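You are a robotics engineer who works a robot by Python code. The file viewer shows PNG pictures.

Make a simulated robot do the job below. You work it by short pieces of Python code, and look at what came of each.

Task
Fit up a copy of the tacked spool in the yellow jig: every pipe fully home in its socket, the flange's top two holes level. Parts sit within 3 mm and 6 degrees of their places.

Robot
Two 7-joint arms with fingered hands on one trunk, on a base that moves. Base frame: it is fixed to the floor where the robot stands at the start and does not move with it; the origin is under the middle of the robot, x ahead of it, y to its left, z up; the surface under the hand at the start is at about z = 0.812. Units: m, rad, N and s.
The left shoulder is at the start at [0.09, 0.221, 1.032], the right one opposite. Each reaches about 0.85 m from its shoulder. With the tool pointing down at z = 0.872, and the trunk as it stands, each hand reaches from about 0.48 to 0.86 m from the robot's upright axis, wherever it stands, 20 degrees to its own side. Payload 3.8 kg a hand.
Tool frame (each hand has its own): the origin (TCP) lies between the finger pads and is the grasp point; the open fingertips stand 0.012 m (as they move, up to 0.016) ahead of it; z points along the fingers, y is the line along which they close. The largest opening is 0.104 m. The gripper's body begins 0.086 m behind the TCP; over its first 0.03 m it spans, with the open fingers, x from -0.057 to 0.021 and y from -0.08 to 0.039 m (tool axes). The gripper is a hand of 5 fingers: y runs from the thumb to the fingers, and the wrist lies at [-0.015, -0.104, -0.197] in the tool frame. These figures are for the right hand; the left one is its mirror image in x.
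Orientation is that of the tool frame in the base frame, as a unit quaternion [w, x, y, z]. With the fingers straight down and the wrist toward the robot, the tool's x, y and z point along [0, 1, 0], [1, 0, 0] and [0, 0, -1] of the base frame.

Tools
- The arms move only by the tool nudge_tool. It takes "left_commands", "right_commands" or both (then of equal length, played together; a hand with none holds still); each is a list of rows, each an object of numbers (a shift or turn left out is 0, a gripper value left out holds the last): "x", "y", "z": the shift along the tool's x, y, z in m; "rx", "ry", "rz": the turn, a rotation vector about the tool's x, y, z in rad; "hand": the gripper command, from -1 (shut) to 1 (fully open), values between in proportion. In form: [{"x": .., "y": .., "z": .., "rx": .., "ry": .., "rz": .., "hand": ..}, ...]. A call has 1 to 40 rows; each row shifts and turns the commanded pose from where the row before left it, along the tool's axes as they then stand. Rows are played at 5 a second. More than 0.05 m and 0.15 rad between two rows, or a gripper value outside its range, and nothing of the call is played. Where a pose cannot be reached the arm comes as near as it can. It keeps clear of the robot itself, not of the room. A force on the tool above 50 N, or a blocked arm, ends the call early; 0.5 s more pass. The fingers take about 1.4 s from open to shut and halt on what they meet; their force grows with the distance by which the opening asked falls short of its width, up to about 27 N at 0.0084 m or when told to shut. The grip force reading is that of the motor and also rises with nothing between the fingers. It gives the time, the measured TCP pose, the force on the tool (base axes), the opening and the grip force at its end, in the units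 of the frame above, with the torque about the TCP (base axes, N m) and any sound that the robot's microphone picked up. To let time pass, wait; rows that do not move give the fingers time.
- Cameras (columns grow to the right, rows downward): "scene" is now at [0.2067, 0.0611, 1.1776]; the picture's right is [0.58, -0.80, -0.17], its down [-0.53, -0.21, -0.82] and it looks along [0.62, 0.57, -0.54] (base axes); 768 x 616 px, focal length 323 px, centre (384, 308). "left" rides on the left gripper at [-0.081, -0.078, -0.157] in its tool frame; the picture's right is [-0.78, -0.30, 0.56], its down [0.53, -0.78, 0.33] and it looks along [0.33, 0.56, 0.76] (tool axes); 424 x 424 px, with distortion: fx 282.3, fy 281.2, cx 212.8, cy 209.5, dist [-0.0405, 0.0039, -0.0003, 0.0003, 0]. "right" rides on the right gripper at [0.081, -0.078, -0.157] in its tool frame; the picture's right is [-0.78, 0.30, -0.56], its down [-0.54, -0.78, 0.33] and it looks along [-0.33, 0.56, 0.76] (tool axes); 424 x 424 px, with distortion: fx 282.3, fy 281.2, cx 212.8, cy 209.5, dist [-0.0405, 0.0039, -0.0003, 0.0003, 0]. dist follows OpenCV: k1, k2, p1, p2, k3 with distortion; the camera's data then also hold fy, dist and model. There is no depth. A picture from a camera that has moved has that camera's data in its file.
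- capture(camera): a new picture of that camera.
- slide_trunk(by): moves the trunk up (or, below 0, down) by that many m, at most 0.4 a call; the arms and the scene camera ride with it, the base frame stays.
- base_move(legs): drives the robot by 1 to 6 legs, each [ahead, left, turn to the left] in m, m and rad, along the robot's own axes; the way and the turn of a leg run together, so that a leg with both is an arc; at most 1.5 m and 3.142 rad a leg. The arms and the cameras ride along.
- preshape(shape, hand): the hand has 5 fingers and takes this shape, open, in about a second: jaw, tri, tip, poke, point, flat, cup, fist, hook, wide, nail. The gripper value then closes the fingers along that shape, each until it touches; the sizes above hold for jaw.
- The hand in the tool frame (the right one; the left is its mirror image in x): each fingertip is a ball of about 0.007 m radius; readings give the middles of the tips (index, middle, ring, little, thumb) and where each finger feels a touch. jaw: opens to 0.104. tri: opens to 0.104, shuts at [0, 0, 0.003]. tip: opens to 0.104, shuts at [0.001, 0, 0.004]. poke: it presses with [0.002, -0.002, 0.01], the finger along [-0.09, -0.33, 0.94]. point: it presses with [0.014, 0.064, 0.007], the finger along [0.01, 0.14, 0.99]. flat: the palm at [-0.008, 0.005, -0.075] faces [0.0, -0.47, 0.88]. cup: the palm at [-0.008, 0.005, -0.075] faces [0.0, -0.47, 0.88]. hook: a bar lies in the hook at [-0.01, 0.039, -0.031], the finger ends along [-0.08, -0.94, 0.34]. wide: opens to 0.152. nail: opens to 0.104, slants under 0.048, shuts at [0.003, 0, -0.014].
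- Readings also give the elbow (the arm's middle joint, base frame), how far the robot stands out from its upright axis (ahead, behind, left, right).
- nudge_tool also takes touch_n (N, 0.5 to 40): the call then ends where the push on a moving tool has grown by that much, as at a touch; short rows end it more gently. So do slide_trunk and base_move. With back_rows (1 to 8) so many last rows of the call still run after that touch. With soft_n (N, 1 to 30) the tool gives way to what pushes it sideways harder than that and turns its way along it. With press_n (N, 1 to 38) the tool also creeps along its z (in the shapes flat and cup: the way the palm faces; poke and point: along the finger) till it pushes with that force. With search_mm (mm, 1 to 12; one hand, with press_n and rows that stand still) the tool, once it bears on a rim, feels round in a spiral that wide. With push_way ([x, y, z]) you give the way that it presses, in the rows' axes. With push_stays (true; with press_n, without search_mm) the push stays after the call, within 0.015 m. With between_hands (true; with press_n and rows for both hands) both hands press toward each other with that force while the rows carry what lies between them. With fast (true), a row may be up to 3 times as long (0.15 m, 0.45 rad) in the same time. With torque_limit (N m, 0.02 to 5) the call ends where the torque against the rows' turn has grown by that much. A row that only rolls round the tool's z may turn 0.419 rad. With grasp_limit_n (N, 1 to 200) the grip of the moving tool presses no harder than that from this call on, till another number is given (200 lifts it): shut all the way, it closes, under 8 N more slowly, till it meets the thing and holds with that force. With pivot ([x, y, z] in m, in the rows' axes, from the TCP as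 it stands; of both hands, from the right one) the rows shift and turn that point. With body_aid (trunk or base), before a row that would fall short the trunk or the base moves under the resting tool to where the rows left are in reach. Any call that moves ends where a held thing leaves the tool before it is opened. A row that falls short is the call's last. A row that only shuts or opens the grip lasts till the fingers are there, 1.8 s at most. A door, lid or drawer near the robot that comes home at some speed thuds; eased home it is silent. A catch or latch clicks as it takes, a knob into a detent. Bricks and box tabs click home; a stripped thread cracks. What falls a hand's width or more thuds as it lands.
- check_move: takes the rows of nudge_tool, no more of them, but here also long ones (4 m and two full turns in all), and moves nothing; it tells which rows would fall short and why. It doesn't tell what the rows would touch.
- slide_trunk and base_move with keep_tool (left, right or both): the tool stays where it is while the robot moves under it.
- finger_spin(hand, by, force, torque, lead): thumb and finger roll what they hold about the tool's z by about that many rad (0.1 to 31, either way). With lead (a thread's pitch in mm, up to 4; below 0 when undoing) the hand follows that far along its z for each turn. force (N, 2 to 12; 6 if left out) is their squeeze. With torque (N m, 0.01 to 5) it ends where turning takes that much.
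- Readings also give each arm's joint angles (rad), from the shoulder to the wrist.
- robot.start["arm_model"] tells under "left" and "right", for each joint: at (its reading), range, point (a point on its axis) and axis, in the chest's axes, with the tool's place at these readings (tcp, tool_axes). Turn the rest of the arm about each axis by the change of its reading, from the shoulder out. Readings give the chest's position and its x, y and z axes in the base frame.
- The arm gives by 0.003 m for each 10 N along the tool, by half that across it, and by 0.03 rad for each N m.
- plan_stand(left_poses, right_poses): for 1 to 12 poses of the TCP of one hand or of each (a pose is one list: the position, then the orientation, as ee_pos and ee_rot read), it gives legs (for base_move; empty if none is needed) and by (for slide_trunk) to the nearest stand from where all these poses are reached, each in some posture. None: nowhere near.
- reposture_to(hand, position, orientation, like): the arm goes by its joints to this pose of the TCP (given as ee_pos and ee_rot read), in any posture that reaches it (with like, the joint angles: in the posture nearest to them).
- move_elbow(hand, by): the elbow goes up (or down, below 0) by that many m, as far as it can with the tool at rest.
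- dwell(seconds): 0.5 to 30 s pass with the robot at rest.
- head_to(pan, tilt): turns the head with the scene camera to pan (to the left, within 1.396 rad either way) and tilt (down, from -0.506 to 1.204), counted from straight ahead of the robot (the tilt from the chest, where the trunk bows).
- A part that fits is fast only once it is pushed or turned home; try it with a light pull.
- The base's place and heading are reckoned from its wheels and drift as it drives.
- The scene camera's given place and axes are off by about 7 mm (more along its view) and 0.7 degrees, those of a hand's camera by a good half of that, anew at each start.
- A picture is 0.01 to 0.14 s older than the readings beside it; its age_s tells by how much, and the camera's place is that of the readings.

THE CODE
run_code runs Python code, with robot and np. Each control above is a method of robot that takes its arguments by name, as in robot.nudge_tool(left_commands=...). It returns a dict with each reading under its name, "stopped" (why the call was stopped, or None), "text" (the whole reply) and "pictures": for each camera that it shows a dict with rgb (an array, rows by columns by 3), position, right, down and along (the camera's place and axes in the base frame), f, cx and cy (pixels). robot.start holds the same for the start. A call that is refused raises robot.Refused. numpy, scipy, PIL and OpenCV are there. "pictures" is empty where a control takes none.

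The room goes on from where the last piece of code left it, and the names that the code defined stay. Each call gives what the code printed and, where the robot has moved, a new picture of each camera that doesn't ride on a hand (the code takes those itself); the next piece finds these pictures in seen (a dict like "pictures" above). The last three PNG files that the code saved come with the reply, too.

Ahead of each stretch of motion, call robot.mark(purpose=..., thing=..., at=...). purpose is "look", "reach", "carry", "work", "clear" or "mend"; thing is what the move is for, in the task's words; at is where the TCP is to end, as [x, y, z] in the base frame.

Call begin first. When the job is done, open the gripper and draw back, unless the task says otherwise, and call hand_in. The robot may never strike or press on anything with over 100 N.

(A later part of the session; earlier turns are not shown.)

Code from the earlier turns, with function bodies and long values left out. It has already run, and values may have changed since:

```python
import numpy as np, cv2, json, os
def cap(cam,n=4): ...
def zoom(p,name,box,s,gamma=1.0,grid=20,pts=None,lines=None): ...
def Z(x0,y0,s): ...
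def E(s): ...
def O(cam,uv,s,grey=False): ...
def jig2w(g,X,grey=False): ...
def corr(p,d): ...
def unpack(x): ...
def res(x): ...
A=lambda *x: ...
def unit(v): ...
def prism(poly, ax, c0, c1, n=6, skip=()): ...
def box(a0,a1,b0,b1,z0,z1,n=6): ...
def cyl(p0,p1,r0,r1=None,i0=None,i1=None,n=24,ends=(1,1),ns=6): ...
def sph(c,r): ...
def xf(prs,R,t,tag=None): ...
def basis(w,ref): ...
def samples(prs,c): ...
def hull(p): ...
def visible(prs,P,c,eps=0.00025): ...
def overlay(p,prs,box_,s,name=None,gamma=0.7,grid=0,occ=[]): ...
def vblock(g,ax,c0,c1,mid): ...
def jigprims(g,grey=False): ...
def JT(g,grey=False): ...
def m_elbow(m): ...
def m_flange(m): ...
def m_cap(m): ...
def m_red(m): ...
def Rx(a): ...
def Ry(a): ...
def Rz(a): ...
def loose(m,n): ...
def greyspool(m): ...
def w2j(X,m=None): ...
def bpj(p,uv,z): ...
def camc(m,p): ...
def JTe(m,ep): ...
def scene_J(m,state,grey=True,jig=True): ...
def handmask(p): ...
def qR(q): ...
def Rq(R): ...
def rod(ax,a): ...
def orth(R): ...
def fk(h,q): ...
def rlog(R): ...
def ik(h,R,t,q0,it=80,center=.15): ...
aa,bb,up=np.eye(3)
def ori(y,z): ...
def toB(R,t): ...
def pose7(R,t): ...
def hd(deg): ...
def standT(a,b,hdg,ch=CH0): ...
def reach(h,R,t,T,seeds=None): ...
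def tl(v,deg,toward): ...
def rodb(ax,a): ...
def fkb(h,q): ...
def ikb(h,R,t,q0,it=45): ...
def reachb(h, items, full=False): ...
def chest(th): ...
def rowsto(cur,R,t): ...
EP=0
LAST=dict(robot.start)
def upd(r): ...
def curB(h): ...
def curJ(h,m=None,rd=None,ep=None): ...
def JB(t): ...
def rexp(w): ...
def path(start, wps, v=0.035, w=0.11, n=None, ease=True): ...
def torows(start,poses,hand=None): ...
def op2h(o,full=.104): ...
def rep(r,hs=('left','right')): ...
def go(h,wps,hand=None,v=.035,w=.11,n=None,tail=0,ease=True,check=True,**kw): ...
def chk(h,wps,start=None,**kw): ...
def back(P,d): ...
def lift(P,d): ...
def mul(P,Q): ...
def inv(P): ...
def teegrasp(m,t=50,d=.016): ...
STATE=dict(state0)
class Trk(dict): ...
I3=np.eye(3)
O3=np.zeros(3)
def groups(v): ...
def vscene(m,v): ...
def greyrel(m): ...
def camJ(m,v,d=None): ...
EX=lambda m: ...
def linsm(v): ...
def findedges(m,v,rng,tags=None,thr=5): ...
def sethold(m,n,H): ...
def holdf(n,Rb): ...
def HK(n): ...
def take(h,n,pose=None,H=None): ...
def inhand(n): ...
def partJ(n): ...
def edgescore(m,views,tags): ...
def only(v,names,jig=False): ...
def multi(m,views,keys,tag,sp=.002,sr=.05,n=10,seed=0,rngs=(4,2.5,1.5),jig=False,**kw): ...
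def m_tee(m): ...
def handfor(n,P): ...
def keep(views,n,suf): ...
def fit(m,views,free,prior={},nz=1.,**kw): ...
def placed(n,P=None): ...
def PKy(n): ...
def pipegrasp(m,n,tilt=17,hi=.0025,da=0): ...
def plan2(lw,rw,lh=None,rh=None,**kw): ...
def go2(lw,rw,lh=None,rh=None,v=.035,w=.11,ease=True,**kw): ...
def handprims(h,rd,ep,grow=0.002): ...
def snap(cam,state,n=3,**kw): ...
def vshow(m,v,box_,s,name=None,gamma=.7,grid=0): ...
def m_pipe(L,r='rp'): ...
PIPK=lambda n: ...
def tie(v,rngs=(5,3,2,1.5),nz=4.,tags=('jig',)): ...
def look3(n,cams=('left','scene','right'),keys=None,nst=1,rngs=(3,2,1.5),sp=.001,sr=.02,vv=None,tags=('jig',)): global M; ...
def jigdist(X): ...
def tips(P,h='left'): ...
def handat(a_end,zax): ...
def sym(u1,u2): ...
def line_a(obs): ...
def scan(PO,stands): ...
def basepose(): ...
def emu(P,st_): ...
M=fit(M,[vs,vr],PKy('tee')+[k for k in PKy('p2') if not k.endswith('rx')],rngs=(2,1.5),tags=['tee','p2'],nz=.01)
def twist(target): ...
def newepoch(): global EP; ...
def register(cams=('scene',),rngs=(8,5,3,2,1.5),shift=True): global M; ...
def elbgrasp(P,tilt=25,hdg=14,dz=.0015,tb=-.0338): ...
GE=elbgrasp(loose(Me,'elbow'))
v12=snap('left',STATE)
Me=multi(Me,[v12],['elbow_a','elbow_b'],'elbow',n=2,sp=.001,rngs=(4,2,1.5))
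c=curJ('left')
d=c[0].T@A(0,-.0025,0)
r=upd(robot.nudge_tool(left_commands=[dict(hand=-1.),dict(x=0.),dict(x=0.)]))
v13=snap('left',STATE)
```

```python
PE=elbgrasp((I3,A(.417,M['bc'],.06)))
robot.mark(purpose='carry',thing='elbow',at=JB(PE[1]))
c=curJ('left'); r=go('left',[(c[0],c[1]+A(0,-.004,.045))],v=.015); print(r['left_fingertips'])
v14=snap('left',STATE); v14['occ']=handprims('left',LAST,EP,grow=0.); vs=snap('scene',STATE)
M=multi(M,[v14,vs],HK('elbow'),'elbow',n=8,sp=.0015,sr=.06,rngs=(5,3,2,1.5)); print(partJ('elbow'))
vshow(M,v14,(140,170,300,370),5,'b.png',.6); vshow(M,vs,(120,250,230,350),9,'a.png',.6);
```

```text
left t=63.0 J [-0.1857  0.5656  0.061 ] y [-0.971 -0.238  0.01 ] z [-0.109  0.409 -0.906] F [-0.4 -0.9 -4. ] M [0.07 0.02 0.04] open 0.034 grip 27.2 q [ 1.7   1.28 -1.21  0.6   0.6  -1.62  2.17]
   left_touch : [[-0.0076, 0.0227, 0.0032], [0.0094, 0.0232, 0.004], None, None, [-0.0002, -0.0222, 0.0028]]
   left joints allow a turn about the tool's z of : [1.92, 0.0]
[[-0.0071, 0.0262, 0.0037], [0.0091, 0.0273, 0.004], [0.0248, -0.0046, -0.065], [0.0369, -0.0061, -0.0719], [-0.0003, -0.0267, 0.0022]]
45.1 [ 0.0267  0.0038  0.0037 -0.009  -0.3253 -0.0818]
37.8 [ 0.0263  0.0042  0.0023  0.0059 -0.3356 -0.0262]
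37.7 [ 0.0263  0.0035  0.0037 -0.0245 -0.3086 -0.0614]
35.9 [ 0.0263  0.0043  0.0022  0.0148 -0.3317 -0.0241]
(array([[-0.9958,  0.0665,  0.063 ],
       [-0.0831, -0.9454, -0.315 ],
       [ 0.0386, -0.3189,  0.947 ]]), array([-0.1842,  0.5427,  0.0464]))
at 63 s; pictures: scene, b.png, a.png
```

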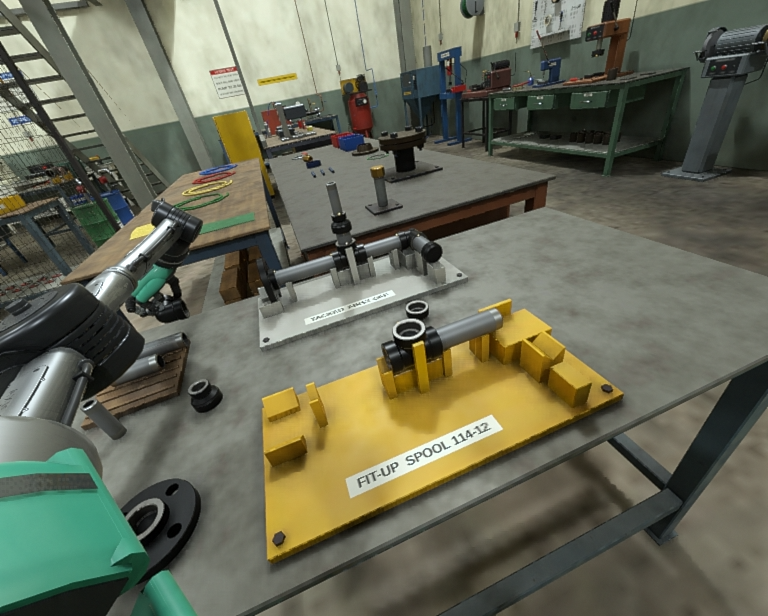

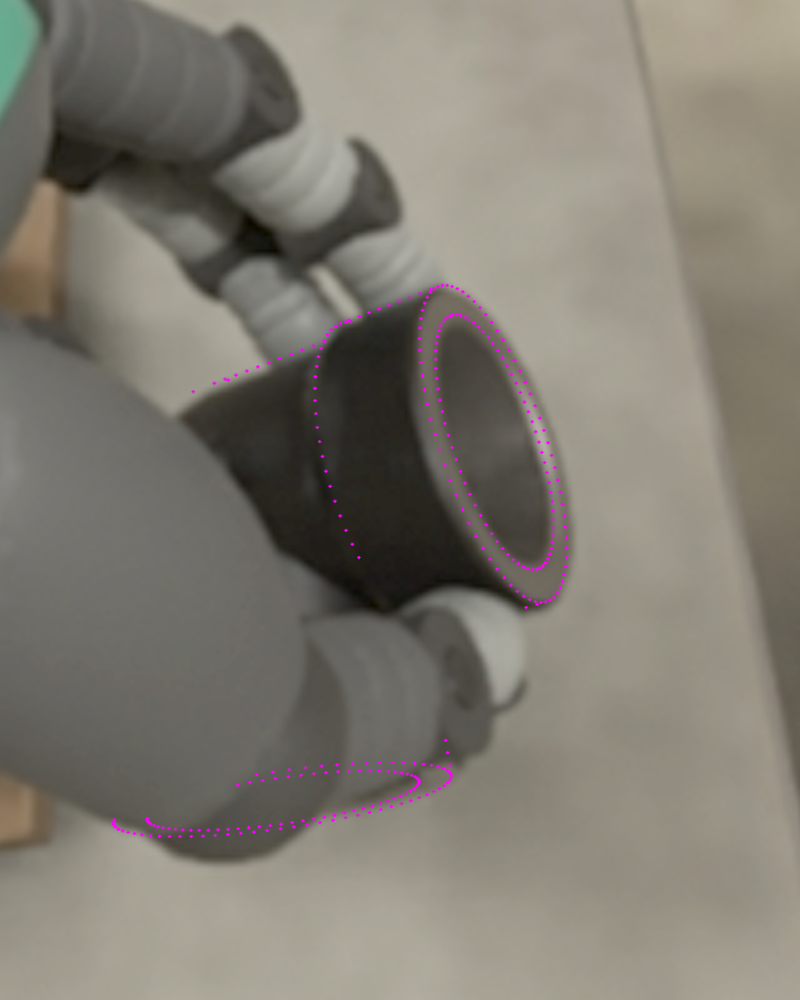

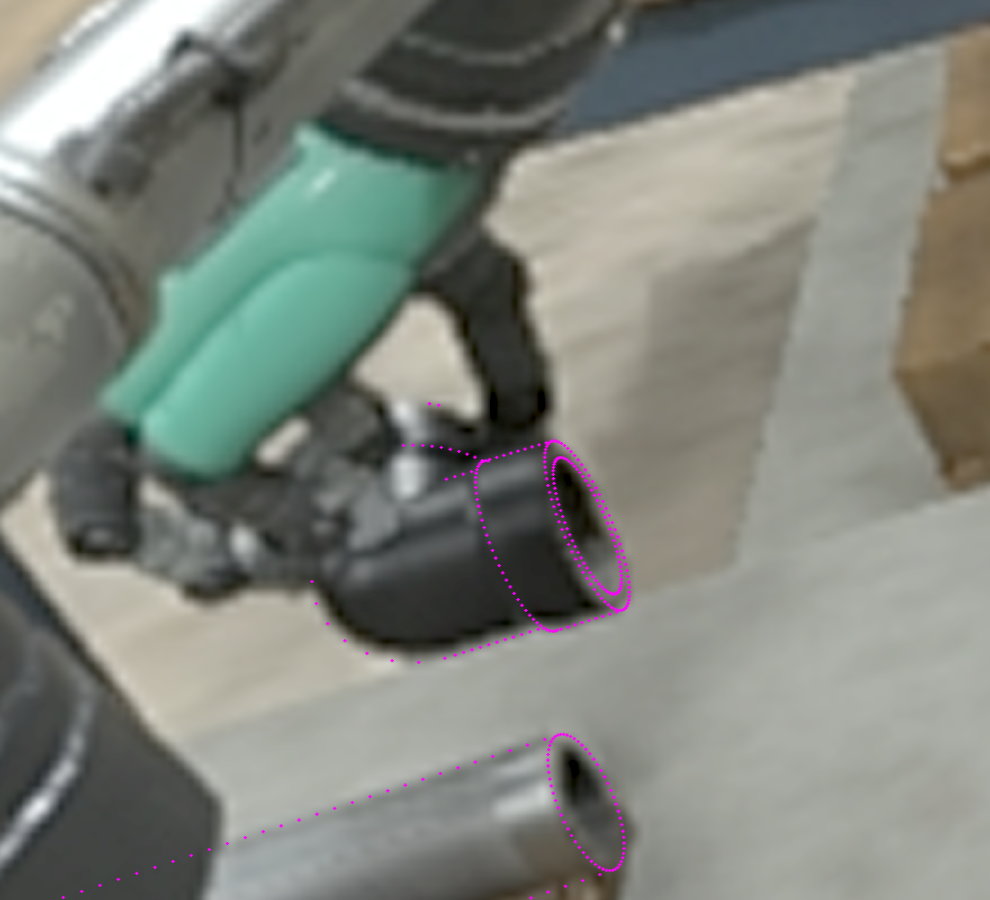

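```python
H=inhand('elbow'); take('left','elbow',H=H)
c=curJ('left')
def yawed(P,deg,pos): return (Rz(np.radians(deg))@P[0],np.array(pos,float))
r=go('left',[yawed(c,-12,(-.155,.535,.09)),yawed(c,-55,(-.07,.40,.11))],v=.025,w=.11); print(r['left_fingertips'],w2j(r['left_elbow']))
v14=snap('left',STATE); v14['occ']=handprims('left',LAST,EP,grow=0.); vs=snap('scene',STATE)
M=multi(M,[v14,vs],HK('elbow'),'elbow',n=6,sp=.001,sr=.05,rngs=(5,3,2,1.5)); print(partJ('elbow'))
vshow(M,v14,(140,170,300,370),5,'b.png',.6); vshow(M,vs,(120,230,300,380),6,'a.png',.6);
```

```text
left t=65.6 J [-0.0688  0.401   0.1092] y [-0.757  0.654  0.007] z [ 0.275  0.328 -0.904] F [-0.2 -0.  -3.6] M [ 0.05 -0.04  0.  ] open 0.0341 grip 26.4 q [ 1.76  2.08 -1.32  2.04  0.95 -1.46  1.94]
   left_touch : [[-0.0075, 0.022, 0.0042], [0.0102, 0.0227, 0.0037], None, None, [0.0, -0.022, 0.0027]]
   left joints allow a turn about the tool's z of : [1.222, -1.396]
[[-0.0071, 0.0262, 0.0037], [0.0091, 0.0273, 0.004], [0.0248, -0.0046, -0.065], [0.0369, -0.0061, -0.0719], [-0.0003, -0.0267, 0.0022]] [-0.3007  0.0456  0.2375]
42.5 [ 0.0264  0.0033  0.0029 -0.0404 -0.0755 -0.0089]
41.5 [ 0.0265  0.0033  0.003  -0.0388 -0.0767 -0.0086]
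40.8 [ 0.0267  0.0037  0.0039  0.0728 -0.0633 -0.0133]
40.0 [ 0.0265  0.0036  0.0035  0.0642 -0.0629 -0.012 ]
(array([[-0.6648, -0.7068, -0.2418],
       [ 0.7428, -0.5908, -0.315 ],
       [ 0.0798, -0.389 ,  0.9178]]), array([-0.0862,  0.3861,  0.0952]))
at 66 s; pictures: scene, b.png, a.png
```

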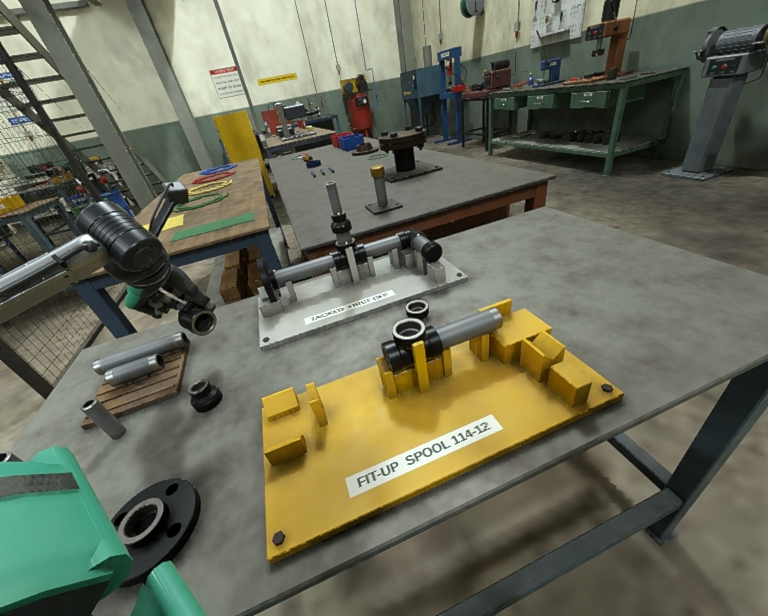

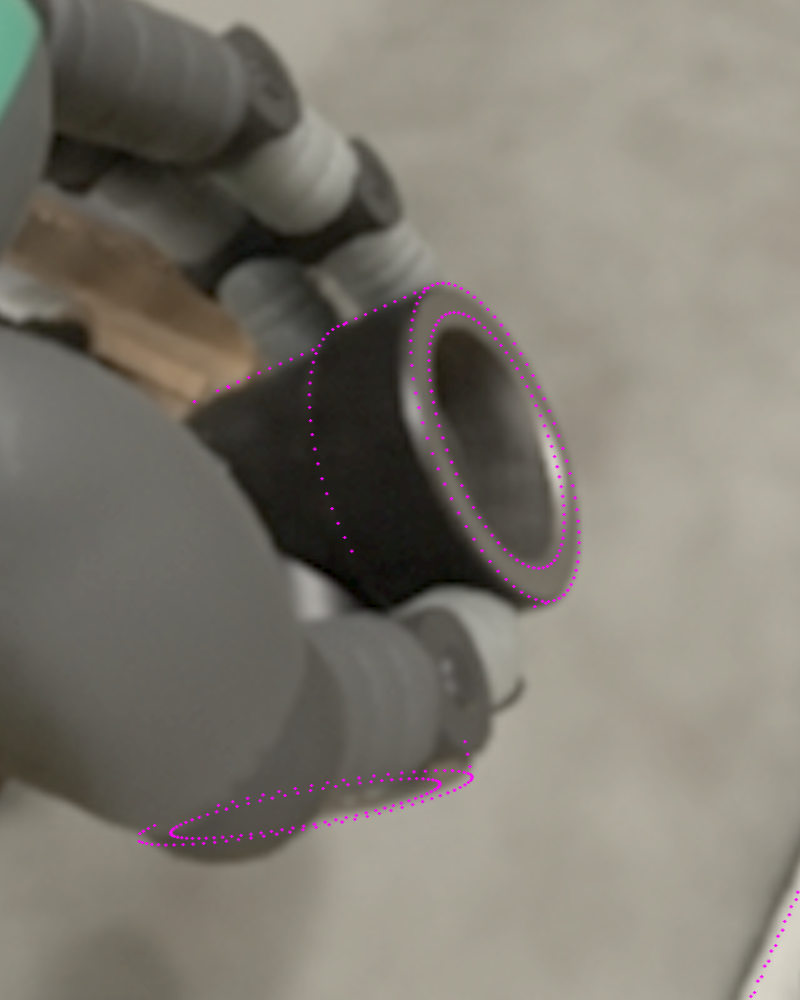

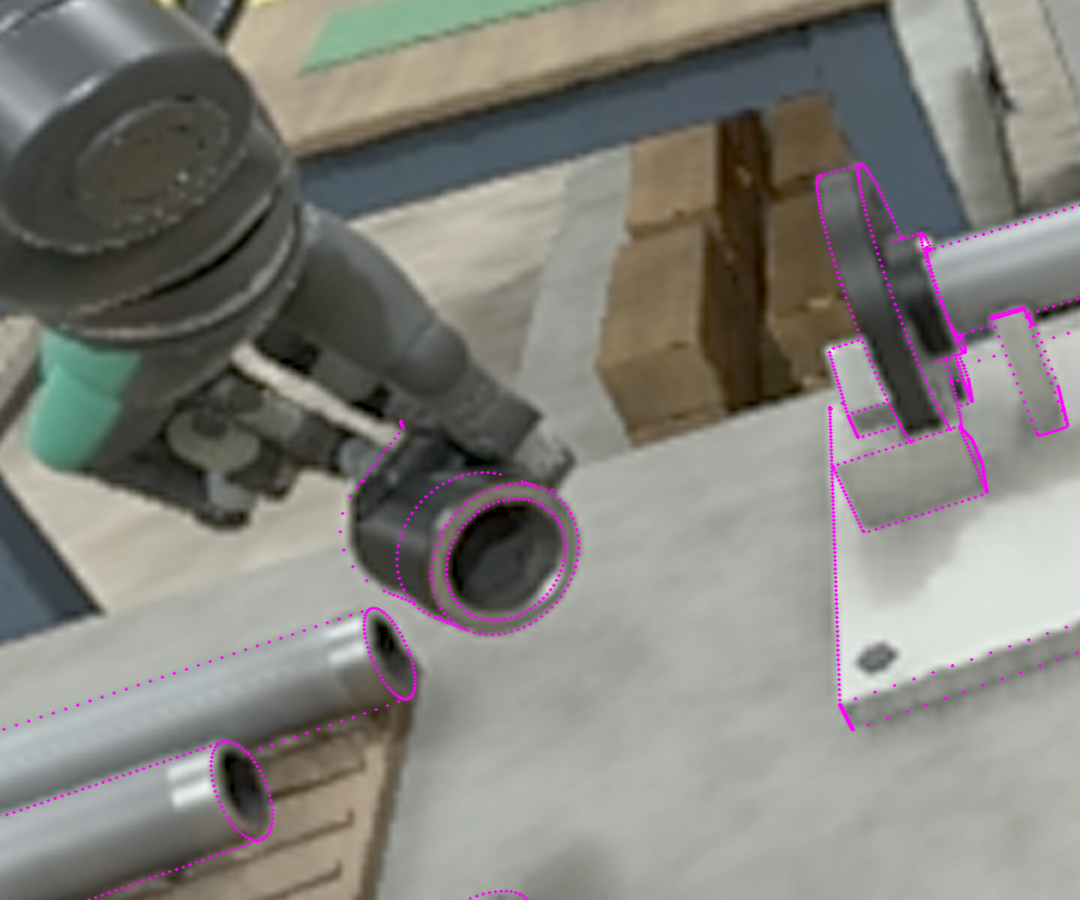

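```python
take('left','elbow',H=inhand('elbow'))
H=inhand('elbow'); Hp=mul((Ry(-.09),O3),H)
ELB=(I3,A(.399,M['bc'],.06))
hov=mul((I3,A(.421,M['bc']-.003,.098)),inv(Hp)); print(hov)
c=curJ('left')
def slerp(Ra,Rb,s): return Ra@rexp(s*rlog(Ra.T@Rb))
wps=[(Rz(np.radians(-45))@c[0],A(.10,.29,.135)),(Rz(np.radians(35))@hov[0],A(.32,.22,.15)),(hov[0],hov[1]+A(0,.012,.022)),hov]
r=go('left',wps,v=.04,w=.13); print(r['left_fingertips'],w2j(r['left_elbow']))
sethold(M,'elbow',Hp); STATE['elbow']=('left',holdf('elbow',Hp[0]))
vv=look3('elbow',nst=8,sr=.05,rngs=(5,3,2,1.5),tags=('jig','tee'))
vshow(M,vv[0],(0,0,424,424),3,'a.png',.6); vshow(M,vv[1],(430,240,600,400),6,'b.png',.6);vshow(M,vv[2],(0,0,212,212),5,'c.png',.6);
```

```text
(array([[-0.1449,  0.9891, -0.0244],
       [ 0.9879,  0.146 ,  0.0521],
       [ 0.0551, -0.0165, -0.9983]]), array([0.4217, 0.1199, 0.1019]))
left t=71.1 J [0.4192 0.1162 0.1031] y [ 0.989  0.146 -0.016] z [-0.023  0.052 -0.998] F [-0.2  0.2 -4.2] M [-0.06  0.02  0.02] open 0.0335 grip 27.3 q [ 1.78  0.85 -1.24  1.78  1.26 -1.3   0.44]
   left_touch : [[-0.0077, 0.0215, 0.0041], [0.0096, 0.0222, 0.0042], None, None, [0.0013, -0.0223, 0.003]]
   left joints allow a turn about the tool's z of : [1.92, -2.618]
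[[-0.0071, 0.0262, 0.0037], [0.0091, 0.0273, 0.004], [0.0248, -0.0046, -0.065], [0.0369, -0.0061, -0.0719], [0.0014, -0.026, 0.0028]] [0.0075 0.1762 0.2124]
68.8 [0.0261 0.0043 0.0074 0.0279 0.0145 0.0106]
68.8 [0.0261 0.0043 0.0074 0.0278 0.0144 0.0105]
68.8 [0.0262 0.0043 0.0074 0.0284 0.0146 0.0106]
68.4 [0.0261 0.0043 0.0073 0.0204 0.0136 0.0101]
elbow at [0.4195 0.1431 0.0971] axes x [ 0.9995 -0.0087 -0.0293] z [ 0.0292 -0.0103  0.9995]
   view shift (J, mm) left [-0.   0.5  2.5] [-1.1  0.2  0.8]
   view shift (J, mm) scene [ 0.2 -0.2  0.2] [-0.   0.4  0.4]
   view shift (J, mm) right [-0.  -0.4 -0.3] [-0.8  0.8  0.2]
at 71 s; pictures: scene, a.png, b.png, c.png
```

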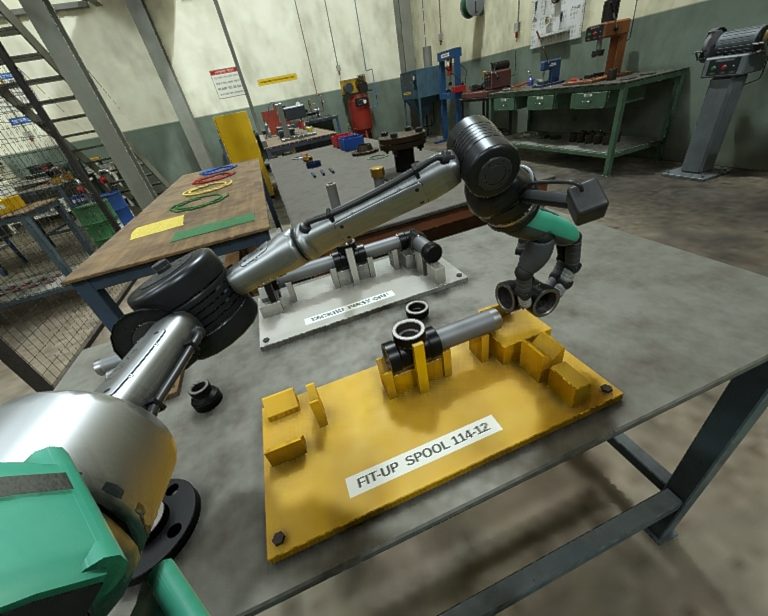

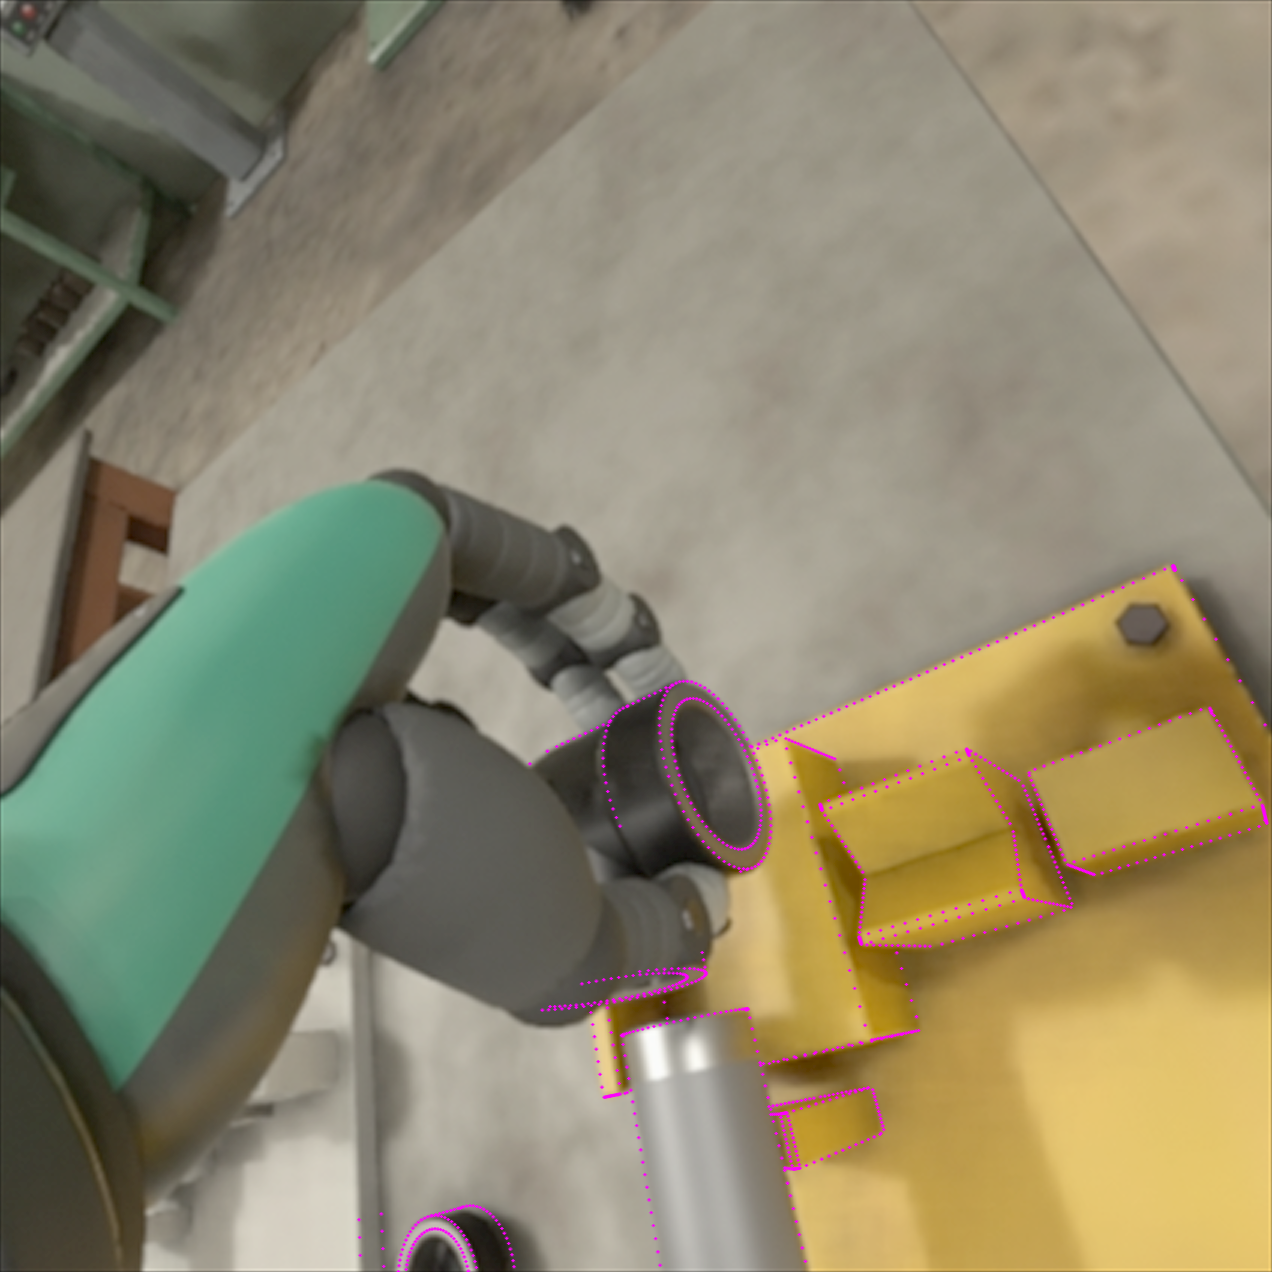

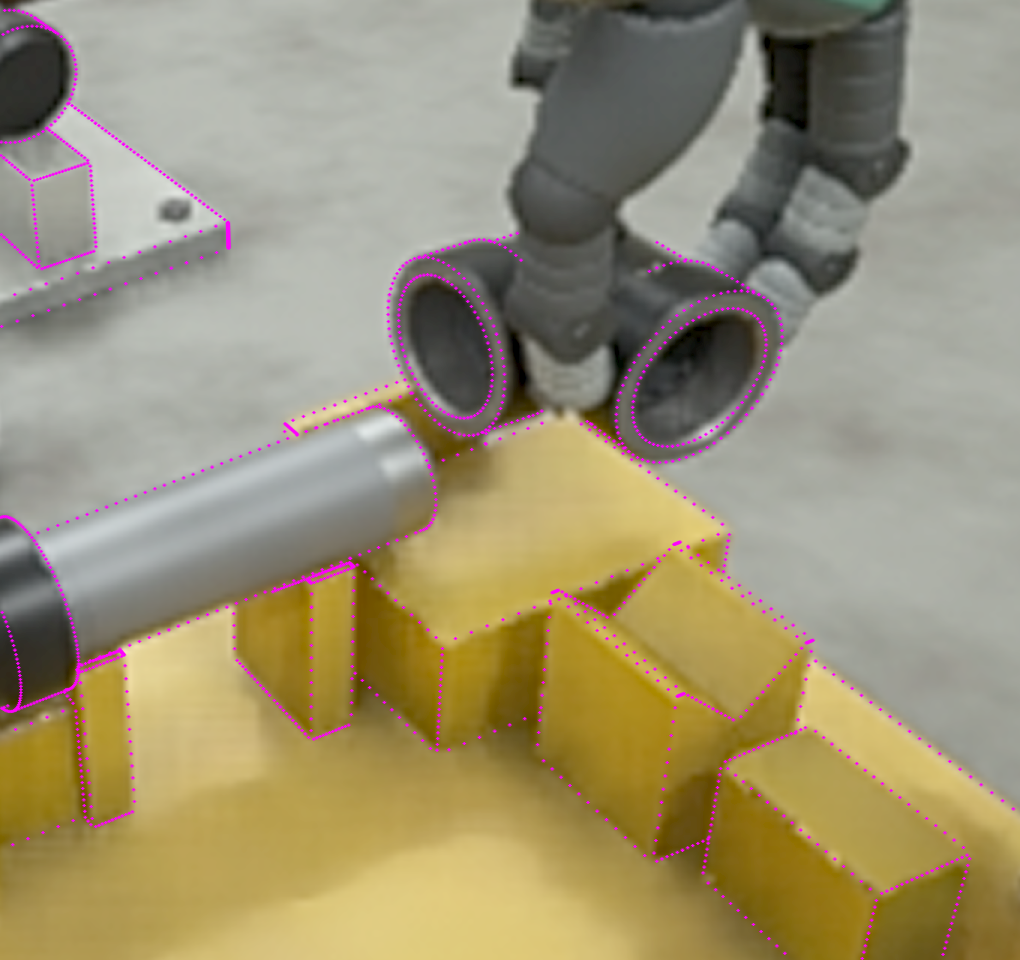

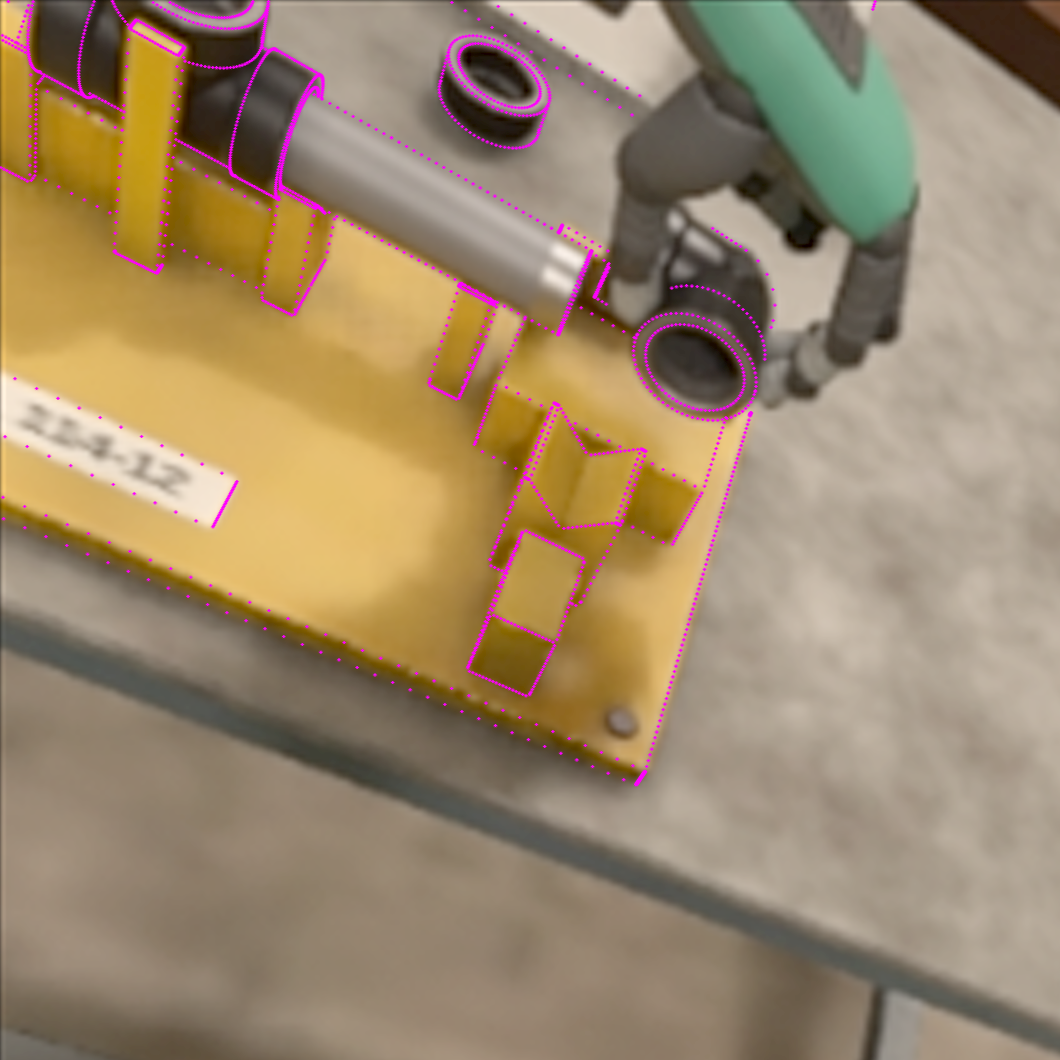

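```python
w1=handfor('elbow',(I3,A(.4175,.1475,.074))); tg=handfor('elbow',(I3,A(.417,.1485,.0585)))
r=go('left',[w1,tg],v=.005,w=.03,touch_n=4,ease=False)
vv=look3('elbow',nst=4,sr=.03,rngs=(4,2,1.5),tags=('jig','tee'))
vshow(M,vv[0],(150,180,350,400),4.5,'a.png',.6); vshow(M,vv[1],(470,270,580,370),9,'b.png',.6);
```

```text
STOPPED stopped in row 8 (left hand): the force on the tool changed by as much as was asked; the commanded pose now lies on the row's line, as far along as the tool got
left t=73.5 J [0.4176 0.1218 0.0671] y [0.988 0.152 0.009] z [ 0.003  0.04  -0.999] F [-0.3 -0.2 -2.3] M [-0.03  0.   -0.01] open 0.0335 grip 27.2 q [ 1.72  0.9  -1.27  1.81  1.22 -1.2   0.45]
   left_touch : [[-0.0075, 0.0217, 0.004], [0.0099, 0.0226, 0.0042], None, None, [0.0006, -0.0225, 0.003]]
   left joints allow a turn about the tool's z of : [2.094, -2.967]
   stopped in row 8 (left hand) : the force on the tool changed by as much as was asked; the commanded pose now lies on the row's line, as far along as the tool got
56.5 [ 0.0258  0.0031  0.0074  0.0357  0.0264 -0.0019]
55.6 [ 0.0258  0.0031  0.0074  0.0325  0.0267 -0.0021]
54.8 [ 0.0258  0.0031  0.0072  0.0297  0.0283 -0.0028]
51.3 [ 0.0255  0.0027  0.0067 -0.0056 -0.0288  0.0304]
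elbow at [0.4168 0.1481 0.0607] axes x [ 0.9999  0.0092 -0.0109] z [ 0.011  -0.0086  0.9999]
   view shift (J, mm) left [-0.6  0.8  1. ] [-0.   2.4 -1. ]
   view shift (J, mm) scene [ 0.1 -0.3  0.2] [-0.1  0.4  0.6]
   view shift (J, mm) right [ 0.  -0.2 -0.3] [-1.   0.7 -0.2]
at 74 s; pictures: scene, a.png, b.png
```

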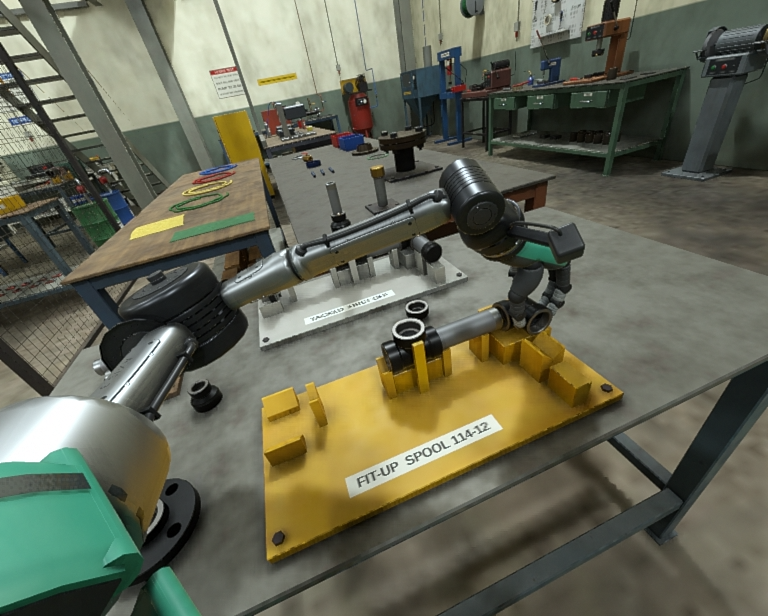

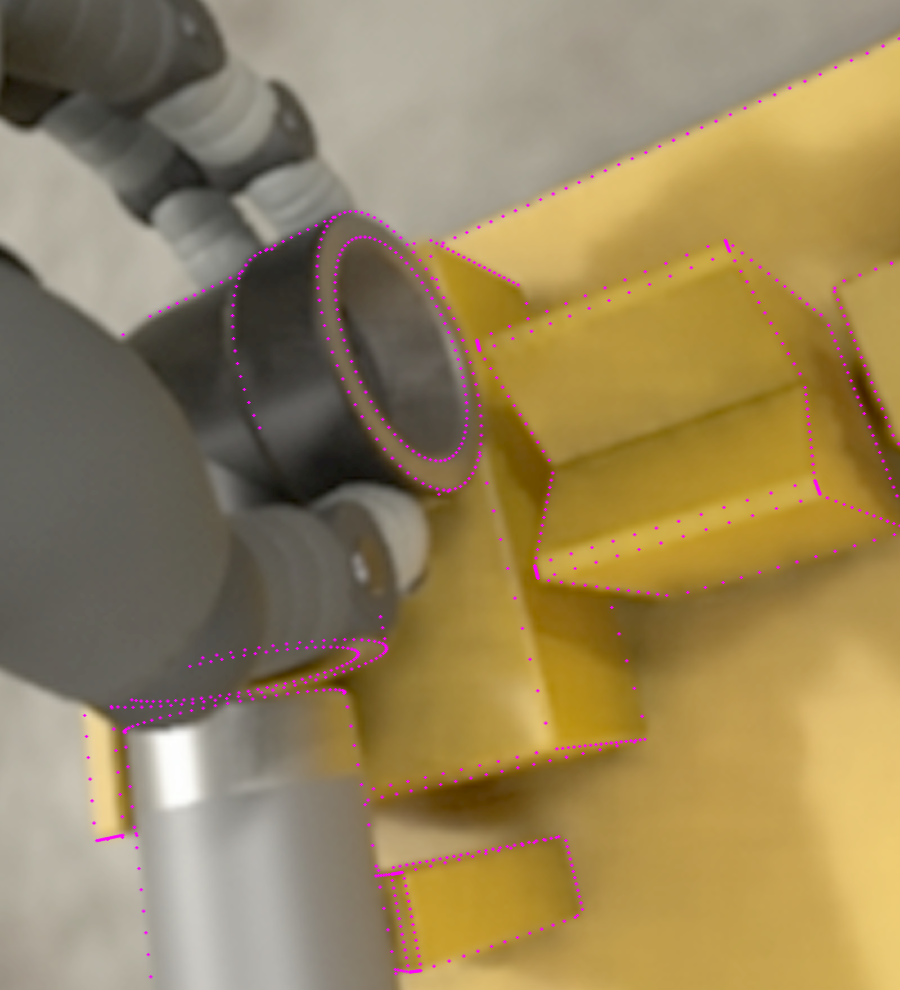

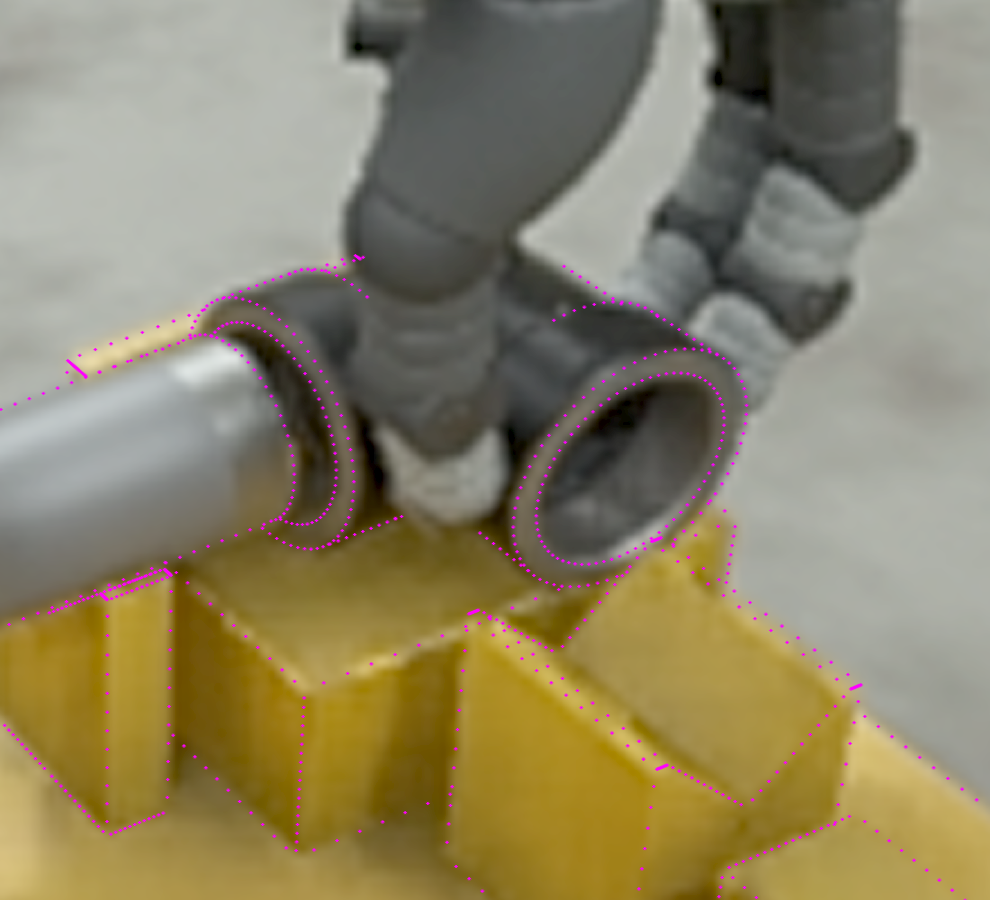

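```python
robot.mark(purpose='work',thing='elbow onto the pipe',at=JB(handfor('elbow',ELB)[1]))
w1=handfor('elbow',(I3,A(.4145,.1499,.0603))); tg=handfor('elbow',(I3,A(.392,.1499,.0603)))
r=go('left',[w1,tg],v=.002,w=.02,touch_n=10,ease=False)
vv=look3('elbow',nst=4,sr=.03,rngs=(4,2,1.5),tags=('jig','tee'))
vshow(M,vv[0],(150,180,350,400),4.5,'a.png',.6); vshow(M,vv[1],(460,270,570,370),9,'b.png',.6);vshow(M,vv[2],(40,10,160,120),8,'c.png',.6);
```

```text
STOPPED stopped in row 13 (left hand): the force on the tool changed by as much as was asked; the commanded pose now lies on the row's line, as far along as the tool got
left t=77.0 J [0.3955 0.1236 0.0688] y [0.99  0.137 0.026] z [ 0.021  0.034 -0.999] F [ 4.8  0.1 -2.8] M [-0.   -0.1  -0.02] open 0.0332 grip 27.1 q [ 1.7   0.99 -1.25  1.9   1.24 -1.17  0.44]
   left_touch : [[-0.009, 0.0225, 0.0047], [0.0096, 0.0243, 0.0044], None, None, [0.0004, -0.0213, 0.0027]]
   left joints allow a turn about the tool's z of : [2.793, -2.967]
   stopped in row 13 (left hand) : the force on the tool changed by as much as was asked; the commanded pose now lies on the row's line, as far along as the tool got
59.8 [0.0244 0.0061 0.0086 0.0333 0.0187 0.0212]
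58.5 [0.0244 0.006  0.0086 0.0329 0.019  0.0201]
58.5 [0.0243 0.006  0.0086 0.0362 0.0182 0.0204]
45.8 [ 0.0237  0.0059  0.0077 -0.0279 -0.0211  0.0857]
elbow at [0.3984 0.1489 0.0611] axes x [ 0.9996 -0.0284  0.0088] z [-0.0087  0.0044  1.    ]
   view shift (J, mm) left [-0.1 -0.1  1.1] [-1.3  2.2  0.1]
   view shift (J, mm) scene [ 0.1 -0.2  0.1] [0.  0.6 0.5]
   view shift (J, mm) right [-0.6 -0.5 -0.6] [-1.4 -1.8 -1.3]
at 77 s; pictures: scene, a.png, b.png, c.png
```

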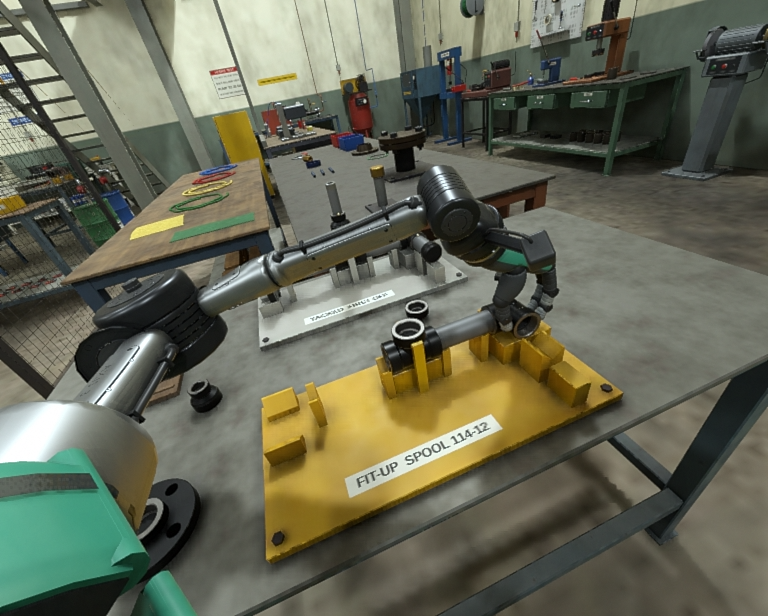

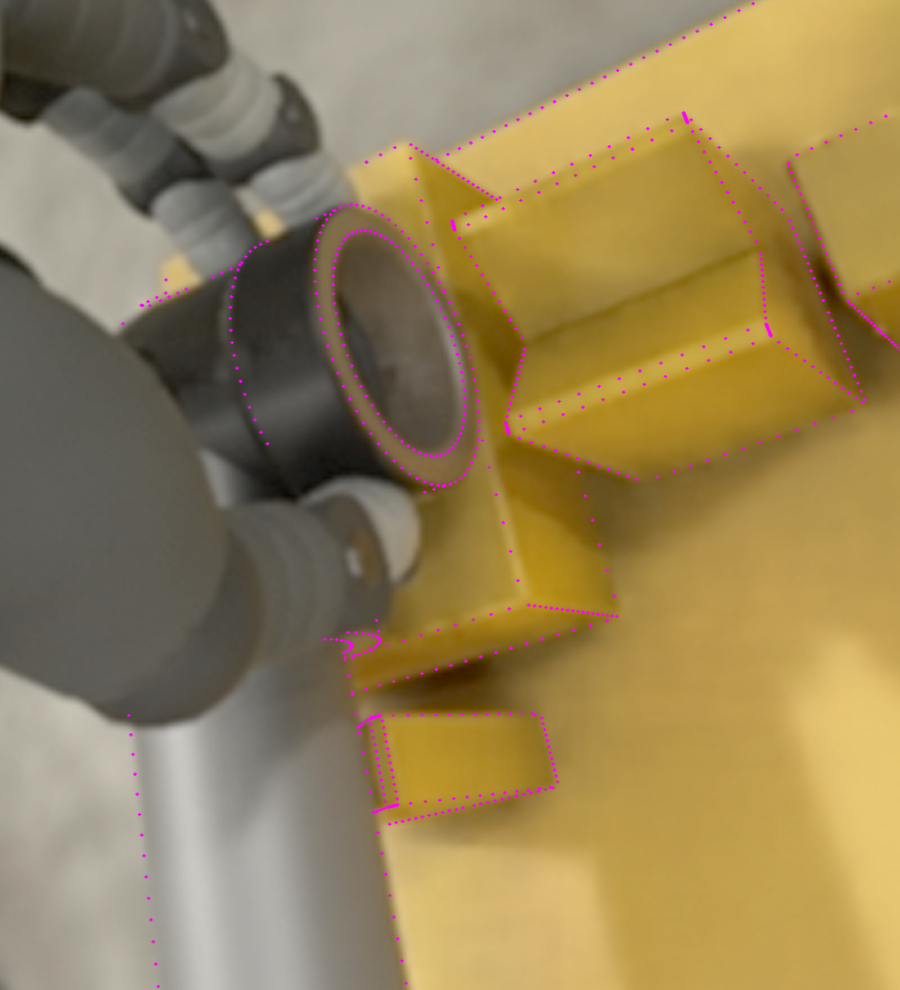

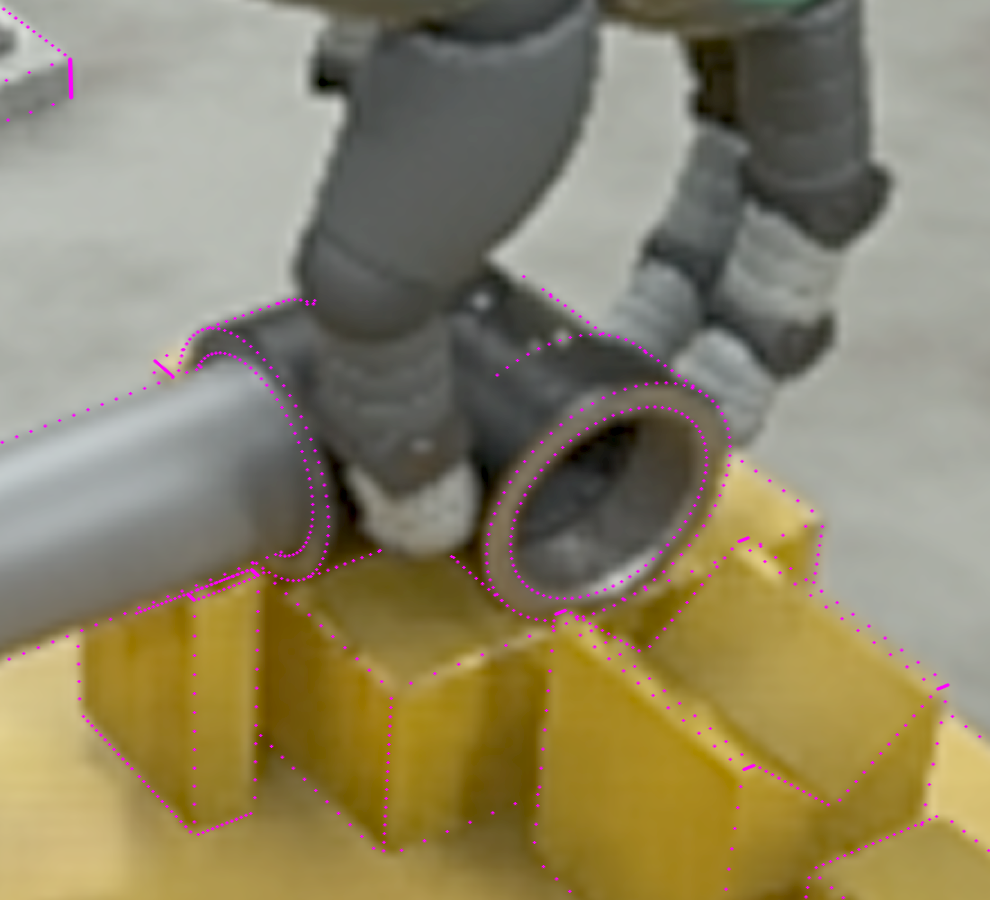

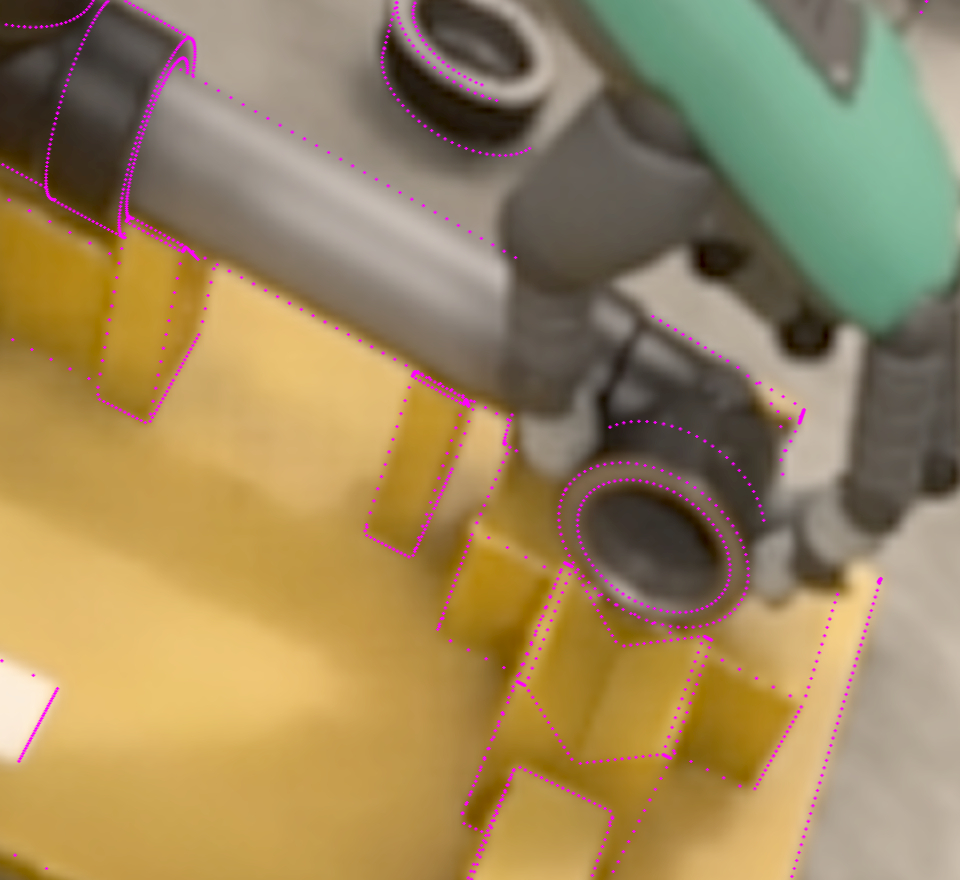

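```python
P=partJ('elbow'); tg=handfor('elbow',(Rz(-.004),A(P[1][0]+.0012,.1495,.0603)))
G3=pipegrasp(M,'p3',13,.001,0.)
robot.mark(purpose='clear',thing='elbow',at=JB(tg[1]+A(0,0,.07)))
rows=torows(curJ('left'),[tg])+[dict(hand=op2h(.056))]
r=upd(robot.nudge_tool(left_commands=rows)); rep(r,('left',)); placed('elbow',(Rz(-.01),A(P[1][0],.1495,.06)))
robot.mark(purpose='reach',thing='short rack pipe',at=JB(G3[1]))
s=curJ('left'); wps=[lift(s,.06),(ori(hd(45),-up),A(.2,.27,.165)),(ori(hd(85),tl(-up,10,bb)),A(-.15,.39,.13)),lift(G3,.06)]
rows=torows(s,path(s,wps,v=.042,w=.13))
for i,x in enumerate(rows): x['hand']=float(np.interp(i,[4,len(rows)-5],[op2h(.056),op2h(.042)]))
cc=robot.check_move(left_commands=rows); assert 'short' not in cc['text'],cc['text']
r=upd(robot.nudge_tool(left_commands=rows)); rep(r,('left',)); print(w2j(r['left_elbow']))
vs=snap('scene',STATE); vr=snap('right',STATE); vl=snap('left',STATE)
for v in(vs,vr): tie(v,tags=('jig','grey'),nz=2)
M=fit(M,[vs,vr],PKy('tee')+PKy('elbow'),rngs=(2,1.5),tags=['tee','elbow'],nz=.01)
Me=multi(M,[vl],['p3_a','p3_b'],'p3',n=3,sp=.001,rngs=(4,2,1.5)); print(M['p3_a'],M['p3_b'])
vshow(M,vs,(370,270,570,410),6,'b.png',.7);vshow(Me,vl,(130,130,424,424),3.5,'a.png',.7);
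```

```text
left t=78.7 J [0.3959 0.1238 0.0673] y [0.986 0.166 0.015] z [ 0.009  0.035 -0.999] F [-0.9 -0.5  0.2] M [-0.01  0.   -0.01] open 0.0575 grip 0.0 q [ 1.7   0.98 -1.26  1.89  1.22 -1.19  0.48]
   left joints allow a turn about the tool's z of : [2.793, -2.967]
left t=83.9 J [-0.2202  0.4074  0.0854] y [-0.024  0.974  0.225] z [-0.006  0.225 -0.974] F [-0.3  0.  -0.2] M [ 0.02 -0.02  0.  ] open 0.043 grip 0.0 q [ 1.94  2.41 -1.49  1.87  1.13 -0.94  0.56]
   left joints allow a turn about the tool's z of : [2.269, -2.793]
[-0.3392 -0.0472  0.2066]
n [134, 65] median px 0.14 nuisance [0.0, 0.0]
teeP_hx=0.2340(0.3) teeP_hy=0.1512(0.6) teeP_hz=0.0601(0.6) teeP_hrx=0.0221(15.2) teeP_hry=0.0053(8.3) teeP_hrz=0.0138(11.4) elbowP_hx=0.3977(0.4) elbowP_hy=0.1494(0.8) elbowP_hz=0.0609(0.6) elbowP_hrx=0.0024(19.9) elbowP_hry=0.0084(19.0) elbowP_hrz=0.0162(15.6)
18.7 [-0.2241  0.4045]
18.7 [-0.2241  0.4045]
18.7 [-0.2241  0.4045]
-0.2232752271689307 0.4060989044156346
at 84 s; pictures: scene, b.png, a.png
```

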